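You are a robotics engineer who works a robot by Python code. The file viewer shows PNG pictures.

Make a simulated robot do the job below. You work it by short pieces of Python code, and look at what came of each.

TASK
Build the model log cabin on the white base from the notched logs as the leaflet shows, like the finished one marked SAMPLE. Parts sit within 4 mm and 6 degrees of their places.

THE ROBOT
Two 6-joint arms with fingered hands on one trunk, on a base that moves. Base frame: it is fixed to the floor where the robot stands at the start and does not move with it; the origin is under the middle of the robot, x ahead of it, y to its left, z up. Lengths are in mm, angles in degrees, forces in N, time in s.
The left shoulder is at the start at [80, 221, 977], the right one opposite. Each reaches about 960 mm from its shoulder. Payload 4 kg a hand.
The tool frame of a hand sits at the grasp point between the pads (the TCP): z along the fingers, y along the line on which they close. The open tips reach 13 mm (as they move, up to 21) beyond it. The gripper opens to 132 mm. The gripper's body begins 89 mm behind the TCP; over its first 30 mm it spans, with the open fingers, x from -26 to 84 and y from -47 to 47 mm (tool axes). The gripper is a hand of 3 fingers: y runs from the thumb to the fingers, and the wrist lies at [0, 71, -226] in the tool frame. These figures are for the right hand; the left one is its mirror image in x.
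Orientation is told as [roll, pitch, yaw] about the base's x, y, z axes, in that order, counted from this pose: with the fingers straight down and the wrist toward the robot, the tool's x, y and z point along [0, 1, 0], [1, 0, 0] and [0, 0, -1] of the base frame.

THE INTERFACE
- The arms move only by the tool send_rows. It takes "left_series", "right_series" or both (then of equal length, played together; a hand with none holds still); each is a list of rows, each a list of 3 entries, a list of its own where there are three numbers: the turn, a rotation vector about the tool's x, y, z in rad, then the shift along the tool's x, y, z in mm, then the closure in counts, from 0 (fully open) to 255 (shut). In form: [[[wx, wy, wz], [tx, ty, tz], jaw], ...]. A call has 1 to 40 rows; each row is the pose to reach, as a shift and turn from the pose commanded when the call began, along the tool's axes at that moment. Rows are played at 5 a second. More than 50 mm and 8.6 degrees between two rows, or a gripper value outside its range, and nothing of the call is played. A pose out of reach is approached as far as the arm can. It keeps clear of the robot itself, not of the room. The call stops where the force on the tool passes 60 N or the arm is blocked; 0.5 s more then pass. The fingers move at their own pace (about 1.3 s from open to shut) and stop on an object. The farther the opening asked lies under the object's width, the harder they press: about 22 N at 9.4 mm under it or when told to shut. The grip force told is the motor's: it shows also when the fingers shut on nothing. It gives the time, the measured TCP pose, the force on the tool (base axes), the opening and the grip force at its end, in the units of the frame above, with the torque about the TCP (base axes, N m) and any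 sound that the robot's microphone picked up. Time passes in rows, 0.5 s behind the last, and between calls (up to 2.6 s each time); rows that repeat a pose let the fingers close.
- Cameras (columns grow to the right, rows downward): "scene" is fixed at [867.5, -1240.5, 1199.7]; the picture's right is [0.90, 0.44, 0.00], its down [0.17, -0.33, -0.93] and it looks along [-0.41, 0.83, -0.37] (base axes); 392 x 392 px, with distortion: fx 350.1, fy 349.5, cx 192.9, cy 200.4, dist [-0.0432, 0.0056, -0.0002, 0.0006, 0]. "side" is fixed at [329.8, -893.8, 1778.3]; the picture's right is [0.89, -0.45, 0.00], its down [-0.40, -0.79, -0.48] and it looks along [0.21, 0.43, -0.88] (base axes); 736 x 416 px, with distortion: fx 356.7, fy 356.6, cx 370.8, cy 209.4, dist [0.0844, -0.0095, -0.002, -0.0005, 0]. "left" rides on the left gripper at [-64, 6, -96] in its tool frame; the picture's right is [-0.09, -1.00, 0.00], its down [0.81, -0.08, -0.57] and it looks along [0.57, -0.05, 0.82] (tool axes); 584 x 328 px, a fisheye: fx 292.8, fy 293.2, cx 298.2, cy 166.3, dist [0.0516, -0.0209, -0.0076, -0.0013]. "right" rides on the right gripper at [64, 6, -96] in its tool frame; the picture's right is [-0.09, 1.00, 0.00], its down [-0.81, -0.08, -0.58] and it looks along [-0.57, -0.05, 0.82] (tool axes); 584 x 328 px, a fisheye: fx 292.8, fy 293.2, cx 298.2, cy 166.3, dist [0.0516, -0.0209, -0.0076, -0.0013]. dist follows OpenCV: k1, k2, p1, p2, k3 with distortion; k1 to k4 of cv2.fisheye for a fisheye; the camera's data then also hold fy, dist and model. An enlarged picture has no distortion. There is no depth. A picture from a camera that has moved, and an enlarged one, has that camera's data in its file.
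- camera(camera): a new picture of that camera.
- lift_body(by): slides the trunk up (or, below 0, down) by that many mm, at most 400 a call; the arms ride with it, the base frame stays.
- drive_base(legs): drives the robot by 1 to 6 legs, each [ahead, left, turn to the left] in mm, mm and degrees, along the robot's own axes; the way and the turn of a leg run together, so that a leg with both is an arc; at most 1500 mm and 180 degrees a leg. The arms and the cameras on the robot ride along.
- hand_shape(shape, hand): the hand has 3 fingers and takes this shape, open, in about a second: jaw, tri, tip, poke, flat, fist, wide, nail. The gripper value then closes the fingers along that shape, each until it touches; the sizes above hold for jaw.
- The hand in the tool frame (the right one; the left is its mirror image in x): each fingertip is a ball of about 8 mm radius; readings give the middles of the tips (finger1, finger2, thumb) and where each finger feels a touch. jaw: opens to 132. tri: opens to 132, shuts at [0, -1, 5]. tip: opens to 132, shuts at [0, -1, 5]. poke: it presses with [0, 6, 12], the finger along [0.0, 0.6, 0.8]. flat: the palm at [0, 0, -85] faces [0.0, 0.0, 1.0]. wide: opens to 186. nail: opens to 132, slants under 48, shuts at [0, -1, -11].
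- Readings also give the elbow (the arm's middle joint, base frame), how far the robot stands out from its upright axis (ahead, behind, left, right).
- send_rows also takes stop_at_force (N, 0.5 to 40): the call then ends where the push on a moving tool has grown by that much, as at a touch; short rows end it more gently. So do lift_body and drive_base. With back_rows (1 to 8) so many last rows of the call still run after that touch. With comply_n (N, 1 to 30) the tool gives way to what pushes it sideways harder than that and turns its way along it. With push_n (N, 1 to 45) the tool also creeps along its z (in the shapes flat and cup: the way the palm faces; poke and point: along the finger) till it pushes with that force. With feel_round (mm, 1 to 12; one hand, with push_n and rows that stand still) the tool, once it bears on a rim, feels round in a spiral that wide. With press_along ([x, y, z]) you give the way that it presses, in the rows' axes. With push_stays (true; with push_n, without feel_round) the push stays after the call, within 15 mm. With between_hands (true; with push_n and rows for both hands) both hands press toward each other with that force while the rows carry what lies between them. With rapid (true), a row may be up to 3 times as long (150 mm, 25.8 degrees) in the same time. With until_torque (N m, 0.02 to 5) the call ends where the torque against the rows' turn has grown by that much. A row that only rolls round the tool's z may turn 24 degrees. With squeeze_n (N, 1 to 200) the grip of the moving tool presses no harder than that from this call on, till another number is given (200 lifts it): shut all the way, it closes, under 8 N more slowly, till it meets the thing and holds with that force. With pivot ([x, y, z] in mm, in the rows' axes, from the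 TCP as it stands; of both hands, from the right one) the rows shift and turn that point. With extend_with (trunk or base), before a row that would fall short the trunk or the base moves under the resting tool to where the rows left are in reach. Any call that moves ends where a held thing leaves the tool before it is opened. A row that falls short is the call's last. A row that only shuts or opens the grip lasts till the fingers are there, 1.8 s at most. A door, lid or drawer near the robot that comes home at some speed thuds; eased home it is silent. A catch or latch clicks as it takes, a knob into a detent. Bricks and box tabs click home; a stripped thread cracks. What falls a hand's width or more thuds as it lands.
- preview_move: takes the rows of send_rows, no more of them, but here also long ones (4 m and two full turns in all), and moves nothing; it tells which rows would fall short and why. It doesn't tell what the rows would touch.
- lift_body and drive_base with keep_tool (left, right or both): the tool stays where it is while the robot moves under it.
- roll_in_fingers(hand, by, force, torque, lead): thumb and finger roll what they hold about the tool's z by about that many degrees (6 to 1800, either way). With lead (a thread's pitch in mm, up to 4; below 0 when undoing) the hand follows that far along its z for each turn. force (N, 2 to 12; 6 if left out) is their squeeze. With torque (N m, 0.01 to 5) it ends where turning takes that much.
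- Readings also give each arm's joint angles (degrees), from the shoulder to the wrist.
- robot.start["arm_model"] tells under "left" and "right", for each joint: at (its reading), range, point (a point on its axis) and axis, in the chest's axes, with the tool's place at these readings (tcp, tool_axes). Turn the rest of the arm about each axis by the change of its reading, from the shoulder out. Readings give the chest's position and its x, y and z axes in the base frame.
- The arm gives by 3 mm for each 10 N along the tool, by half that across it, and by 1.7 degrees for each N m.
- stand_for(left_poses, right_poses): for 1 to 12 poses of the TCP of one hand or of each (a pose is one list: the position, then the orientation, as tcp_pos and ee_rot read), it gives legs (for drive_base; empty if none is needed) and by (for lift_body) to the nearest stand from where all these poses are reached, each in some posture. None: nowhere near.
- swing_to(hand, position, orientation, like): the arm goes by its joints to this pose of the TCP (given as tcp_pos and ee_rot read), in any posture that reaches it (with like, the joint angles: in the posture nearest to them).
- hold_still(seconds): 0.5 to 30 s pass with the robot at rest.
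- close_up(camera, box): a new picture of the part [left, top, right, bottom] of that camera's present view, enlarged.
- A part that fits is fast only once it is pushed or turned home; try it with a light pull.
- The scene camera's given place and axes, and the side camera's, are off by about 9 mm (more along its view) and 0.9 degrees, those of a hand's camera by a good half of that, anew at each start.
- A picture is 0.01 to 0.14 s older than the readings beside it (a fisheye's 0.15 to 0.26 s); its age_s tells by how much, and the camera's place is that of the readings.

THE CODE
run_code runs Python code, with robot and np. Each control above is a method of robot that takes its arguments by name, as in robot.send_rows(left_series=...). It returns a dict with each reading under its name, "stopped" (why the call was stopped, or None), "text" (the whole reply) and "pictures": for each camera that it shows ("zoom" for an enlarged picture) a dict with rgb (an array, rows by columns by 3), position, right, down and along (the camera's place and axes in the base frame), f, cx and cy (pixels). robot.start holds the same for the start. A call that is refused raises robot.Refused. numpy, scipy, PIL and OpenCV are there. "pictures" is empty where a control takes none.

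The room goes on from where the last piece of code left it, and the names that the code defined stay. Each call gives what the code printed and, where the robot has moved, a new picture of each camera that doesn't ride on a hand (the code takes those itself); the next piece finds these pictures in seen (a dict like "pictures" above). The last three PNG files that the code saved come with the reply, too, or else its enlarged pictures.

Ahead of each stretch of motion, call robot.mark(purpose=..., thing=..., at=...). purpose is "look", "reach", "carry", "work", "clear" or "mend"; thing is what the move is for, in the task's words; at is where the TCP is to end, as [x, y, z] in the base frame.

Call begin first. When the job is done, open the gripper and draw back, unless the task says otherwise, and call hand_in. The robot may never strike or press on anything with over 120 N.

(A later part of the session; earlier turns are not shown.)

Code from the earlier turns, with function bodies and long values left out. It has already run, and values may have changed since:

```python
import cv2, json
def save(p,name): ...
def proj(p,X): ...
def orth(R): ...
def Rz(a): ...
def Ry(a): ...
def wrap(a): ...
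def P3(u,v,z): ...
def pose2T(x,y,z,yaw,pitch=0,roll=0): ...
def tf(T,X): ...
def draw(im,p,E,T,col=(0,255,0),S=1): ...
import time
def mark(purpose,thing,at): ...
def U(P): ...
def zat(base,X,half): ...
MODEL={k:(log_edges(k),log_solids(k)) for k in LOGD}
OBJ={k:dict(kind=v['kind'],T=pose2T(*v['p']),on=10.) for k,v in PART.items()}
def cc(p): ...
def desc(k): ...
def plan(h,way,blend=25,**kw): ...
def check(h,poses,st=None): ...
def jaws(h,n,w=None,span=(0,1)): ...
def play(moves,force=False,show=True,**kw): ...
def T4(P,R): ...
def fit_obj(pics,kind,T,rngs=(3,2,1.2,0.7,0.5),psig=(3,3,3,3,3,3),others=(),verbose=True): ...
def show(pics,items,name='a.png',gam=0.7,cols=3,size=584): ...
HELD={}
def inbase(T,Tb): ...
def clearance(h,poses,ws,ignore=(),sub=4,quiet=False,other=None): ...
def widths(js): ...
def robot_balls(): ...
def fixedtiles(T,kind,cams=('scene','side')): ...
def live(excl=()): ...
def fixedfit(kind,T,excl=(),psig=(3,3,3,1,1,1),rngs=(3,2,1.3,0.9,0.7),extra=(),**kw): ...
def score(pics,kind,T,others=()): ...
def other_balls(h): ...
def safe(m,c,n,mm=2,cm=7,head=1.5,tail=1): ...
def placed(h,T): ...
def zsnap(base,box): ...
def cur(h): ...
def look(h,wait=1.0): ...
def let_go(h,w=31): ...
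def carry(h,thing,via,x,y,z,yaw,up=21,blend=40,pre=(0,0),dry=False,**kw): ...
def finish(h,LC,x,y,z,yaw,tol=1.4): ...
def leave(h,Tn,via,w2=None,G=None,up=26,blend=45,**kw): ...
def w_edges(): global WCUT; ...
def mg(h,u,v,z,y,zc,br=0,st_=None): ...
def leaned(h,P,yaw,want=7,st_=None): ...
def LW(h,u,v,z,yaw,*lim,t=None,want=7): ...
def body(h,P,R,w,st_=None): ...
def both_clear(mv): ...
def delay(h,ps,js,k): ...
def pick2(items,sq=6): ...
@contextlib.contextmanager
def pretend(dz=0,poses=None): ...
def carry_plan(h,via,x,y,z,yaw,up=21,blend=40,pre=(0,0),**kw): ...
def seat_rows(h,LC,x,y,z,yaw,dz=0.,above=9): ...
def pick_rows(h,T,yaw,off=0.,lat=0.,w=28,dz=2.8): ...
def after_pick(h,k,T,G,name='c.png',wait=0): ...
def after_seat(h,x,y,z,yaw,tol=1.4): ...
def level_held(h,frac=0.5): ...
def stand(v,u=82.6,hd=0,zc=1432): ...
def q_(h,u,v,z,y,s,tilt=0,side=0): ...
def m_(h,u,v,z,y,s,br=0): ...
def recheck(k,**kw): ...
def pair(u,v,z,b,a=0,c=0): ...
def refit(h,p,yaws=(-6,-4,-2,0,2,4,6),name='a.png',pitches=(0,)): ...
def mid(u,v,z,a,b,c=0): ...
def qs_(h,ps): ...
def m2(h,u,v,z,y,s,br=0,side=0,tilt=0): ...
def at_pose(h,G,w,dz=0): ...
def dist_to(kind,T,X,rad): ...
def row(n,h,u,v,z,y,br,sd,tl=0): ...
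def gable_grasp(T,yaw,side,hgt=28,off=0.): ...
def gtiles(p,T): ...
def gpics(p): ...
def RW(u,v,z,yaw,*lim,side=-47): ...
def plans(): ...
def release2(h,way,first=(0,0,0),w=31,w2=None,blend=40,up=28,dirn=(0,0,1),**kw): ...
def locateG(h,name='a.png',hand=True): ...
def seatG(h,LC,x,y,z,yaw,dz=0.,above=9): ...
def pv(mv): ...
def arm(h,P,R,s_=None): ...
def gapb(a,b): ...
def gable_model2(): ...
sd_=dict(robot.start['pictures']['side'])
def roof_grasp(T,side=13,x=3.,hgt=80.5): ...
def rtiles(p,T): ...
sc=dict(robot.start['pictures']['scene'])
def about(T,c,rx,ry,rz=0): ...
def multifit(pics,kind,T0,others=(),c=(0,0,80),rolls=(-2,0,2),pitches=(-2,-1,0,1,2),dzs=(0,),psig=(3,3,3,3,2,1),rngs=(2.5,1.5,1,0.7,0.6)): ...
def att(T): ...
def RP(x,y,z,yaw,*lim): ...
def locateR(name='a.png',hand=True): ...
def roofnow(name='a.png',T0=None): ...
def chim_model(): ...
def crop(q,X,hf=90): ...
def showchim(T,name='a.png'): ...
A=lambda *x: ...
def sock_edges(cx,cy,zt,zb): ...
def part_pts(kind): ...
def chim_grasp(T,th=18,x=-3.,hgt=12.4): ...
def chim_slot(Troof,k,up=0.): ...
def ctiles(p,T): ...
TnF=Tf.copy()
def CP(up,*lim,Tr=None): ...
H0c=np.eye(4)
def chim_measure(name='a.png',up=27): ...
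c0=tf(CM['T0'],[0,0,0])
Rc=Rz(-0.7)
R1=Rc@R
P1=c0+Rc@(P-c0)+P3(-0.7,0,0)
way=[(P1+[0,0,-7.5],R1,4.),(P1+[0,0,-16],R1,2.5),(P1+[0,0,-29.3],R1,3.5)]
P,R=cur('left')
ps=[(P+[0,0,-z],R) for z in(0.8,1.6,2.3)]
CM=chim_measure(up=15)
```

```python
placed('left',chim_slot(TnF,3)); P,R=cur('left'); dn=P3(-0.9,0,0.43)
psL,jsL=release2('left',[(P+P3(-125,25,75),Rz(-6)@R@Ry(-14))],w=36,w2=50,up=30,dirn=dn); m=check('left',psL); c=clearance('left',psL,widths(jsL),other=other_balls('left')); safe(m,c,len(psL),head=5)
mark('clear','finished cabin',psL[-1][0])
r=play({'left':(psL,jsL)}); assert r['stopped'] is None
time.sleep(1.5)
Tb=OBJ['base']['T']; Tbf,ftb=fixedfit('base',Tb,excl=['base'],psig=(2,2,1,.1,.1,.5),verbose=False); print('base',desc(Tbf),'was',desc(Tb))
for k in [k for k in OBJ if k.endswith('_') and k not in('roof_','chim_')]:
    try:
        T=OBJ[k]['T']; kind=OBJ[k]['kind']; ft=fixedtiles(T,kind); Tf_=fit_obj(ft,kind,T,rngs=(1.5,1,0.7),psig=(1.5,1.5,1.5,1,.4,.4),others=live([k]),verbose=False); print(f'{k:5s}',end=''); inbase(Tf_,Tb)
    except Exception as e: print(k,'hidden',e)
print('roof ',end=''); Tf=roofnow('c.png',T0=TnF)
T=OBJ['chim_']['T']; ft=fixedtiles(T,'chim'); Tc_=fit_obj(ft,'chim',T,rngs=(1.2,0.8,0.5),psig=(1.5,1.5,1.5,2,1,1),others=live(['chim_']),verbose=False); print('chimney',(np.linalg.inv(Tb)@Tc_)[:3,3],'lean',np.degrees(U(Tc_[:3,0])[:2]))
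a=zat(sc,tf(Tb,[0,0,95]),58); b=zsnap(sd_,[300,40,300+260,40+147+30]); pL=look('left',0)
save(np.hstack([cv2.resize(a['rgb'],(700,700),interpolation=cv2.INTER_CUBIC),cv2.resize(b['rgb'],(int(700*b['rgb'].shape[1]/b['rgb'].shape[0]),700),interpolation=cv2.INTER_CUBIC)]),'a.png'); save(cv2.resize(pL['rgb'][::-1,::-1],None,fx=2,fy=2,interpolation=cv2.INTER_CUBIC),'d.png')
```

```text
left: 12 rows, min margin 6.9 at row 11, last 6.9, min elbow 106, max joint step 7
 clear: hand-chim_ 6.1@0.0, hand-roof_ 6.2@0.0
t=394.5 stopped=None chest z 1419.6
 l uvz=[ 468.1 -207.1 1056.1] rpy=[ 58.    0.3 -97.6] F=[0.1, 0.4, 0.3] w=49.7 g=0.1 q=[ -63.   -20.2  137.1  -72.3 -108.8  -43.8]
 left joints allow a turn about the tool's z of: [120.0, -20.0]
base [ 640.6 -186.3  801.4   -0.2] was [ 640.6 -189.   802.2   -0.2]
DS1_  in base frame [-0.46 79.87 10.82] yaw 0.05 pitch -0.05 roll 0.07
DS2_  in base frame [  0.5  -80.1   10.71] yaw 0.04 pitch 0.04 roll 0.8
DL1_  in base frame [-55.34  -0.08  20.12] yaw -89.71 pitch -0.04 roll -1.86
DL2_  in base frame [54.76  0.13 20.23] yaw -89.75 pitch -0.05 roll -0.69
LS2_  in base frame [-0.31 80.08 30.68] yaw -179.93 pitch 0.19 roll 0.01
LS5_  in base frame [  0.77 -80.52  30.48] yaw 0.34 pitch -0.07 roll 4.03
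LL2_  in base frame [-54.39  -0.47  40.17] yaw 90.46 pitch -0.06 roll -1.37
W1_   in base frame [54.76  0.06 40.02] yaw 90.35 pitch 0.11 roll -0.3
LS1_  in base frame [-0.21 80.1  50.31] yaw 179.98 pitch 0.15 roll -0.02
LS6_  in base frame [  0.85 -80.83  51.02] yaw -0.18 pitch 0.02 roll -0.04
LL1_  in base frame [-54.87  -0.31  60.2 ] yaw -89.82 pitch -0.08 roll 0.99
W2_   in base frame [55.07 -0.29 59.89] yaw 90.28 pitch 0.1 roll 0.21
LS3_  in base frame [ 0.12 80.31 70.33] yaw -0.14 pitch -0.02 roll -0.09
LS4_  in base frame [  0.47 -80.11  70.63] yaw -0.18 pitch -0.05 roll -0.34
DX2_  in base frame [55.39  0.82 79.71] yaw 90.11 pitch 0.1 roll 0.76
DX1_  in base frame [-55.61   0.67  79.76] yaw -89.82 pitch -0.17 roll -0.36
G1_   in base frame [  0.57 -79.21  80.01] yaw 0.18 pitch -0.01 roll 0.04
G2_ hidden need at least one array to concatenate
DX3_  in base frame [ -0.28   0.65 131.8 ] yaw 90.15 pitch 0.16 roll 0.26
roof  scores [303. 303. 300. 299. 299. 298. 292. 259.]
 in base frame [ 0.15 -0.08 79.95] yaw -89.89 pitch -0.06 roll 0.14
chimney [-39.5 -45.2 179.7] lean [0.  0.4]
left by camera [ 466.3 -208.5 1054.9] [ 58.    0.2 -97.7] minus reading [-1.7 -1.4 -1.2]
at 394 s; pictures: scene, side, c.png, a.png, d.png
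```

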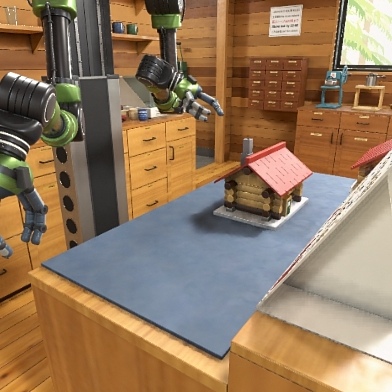

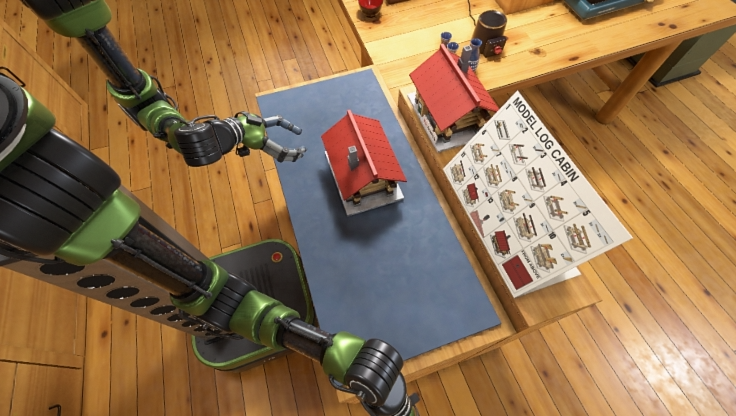

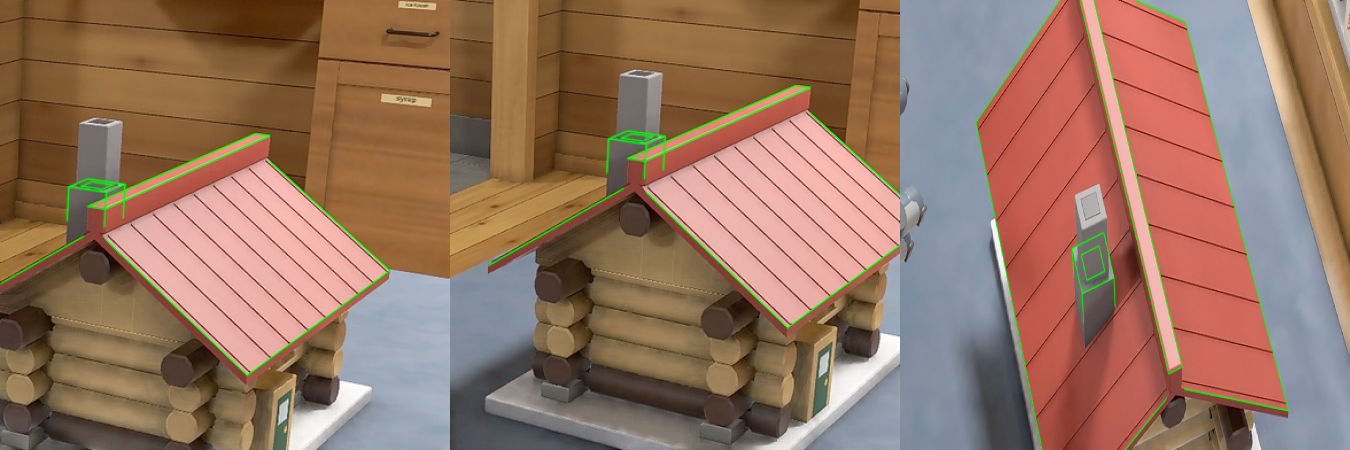

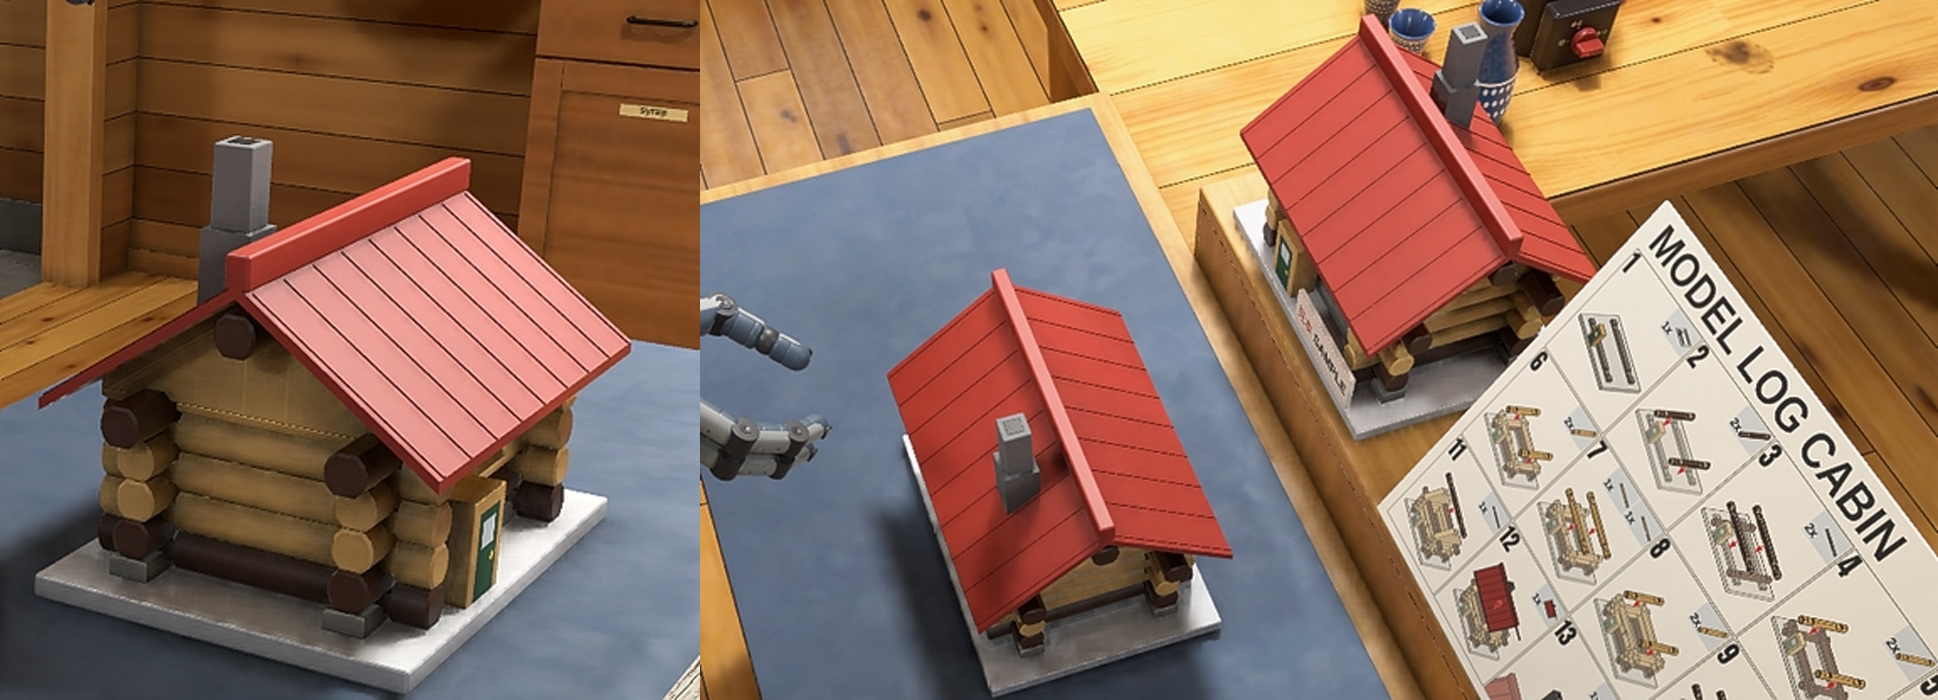

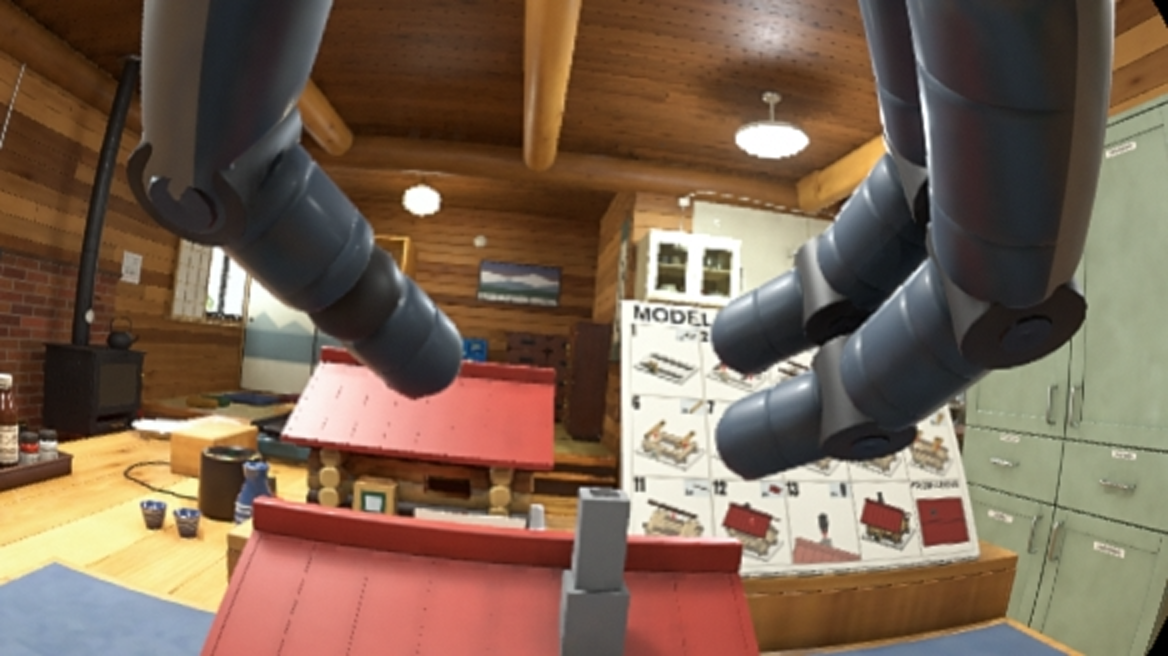

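```python
ft=[zat(sc,tf(Tb,[x,y,0]),33) for x,y in((-60,-110),(70,-110),(80,60))]+[zat(sd_,tf(Tb,[0,-90,0]),62)]
for q in ft: q['balls']=robot_balls(); q['tips']=None
oth=live(['base']); print('score at old place',round(score(ft,'base',Tb,oth)),'at shifted place',round(score(ft,'base',Tbf,oth)))
T_=fit_obj(ft,'base',Tb,rngs=(1,0.7,0.5),psig=(2,2,.3,.1,.1,.5),others=oth,verbose=False); print(desc(T_),round(score(ft,'base',T_,oth)))
show(ft,[('base',Tb)],'a.png',size=450,cols=4)
```

```text
score at old place 106 at shifted place 183
[ 640.5 -189.5  801.9   -0. ] 144
at 394 s; pictures: a.png
```

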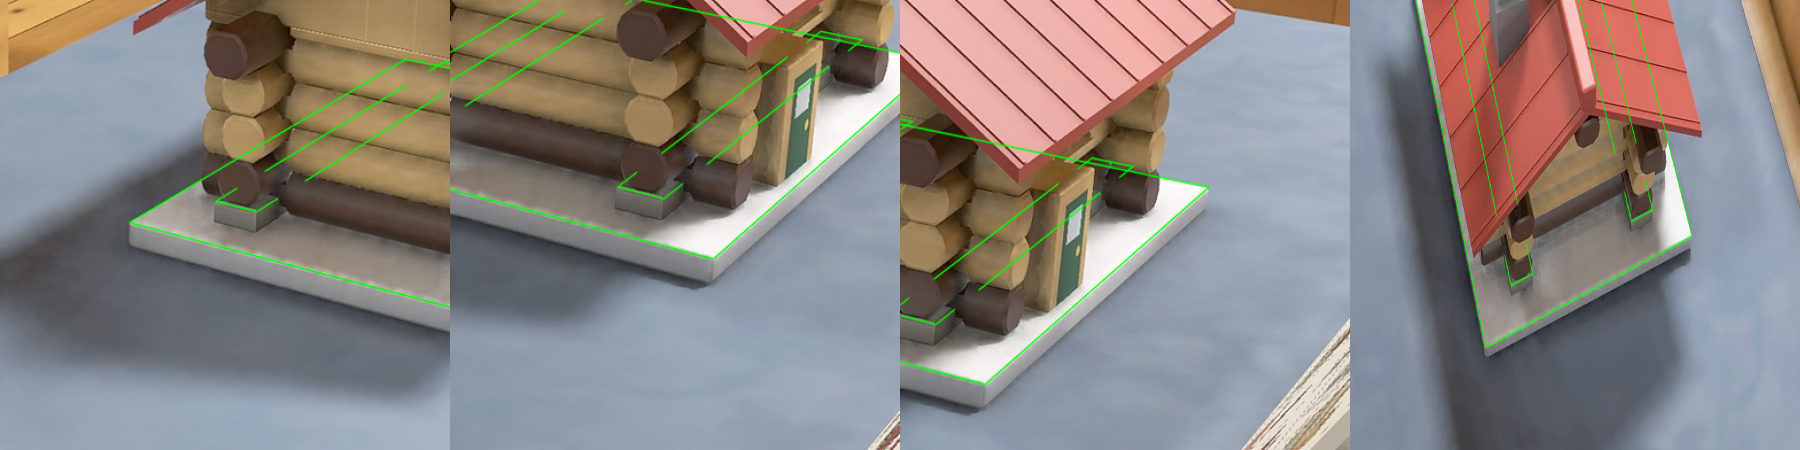

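Request:
hand_in()

```text
Handed in.
```

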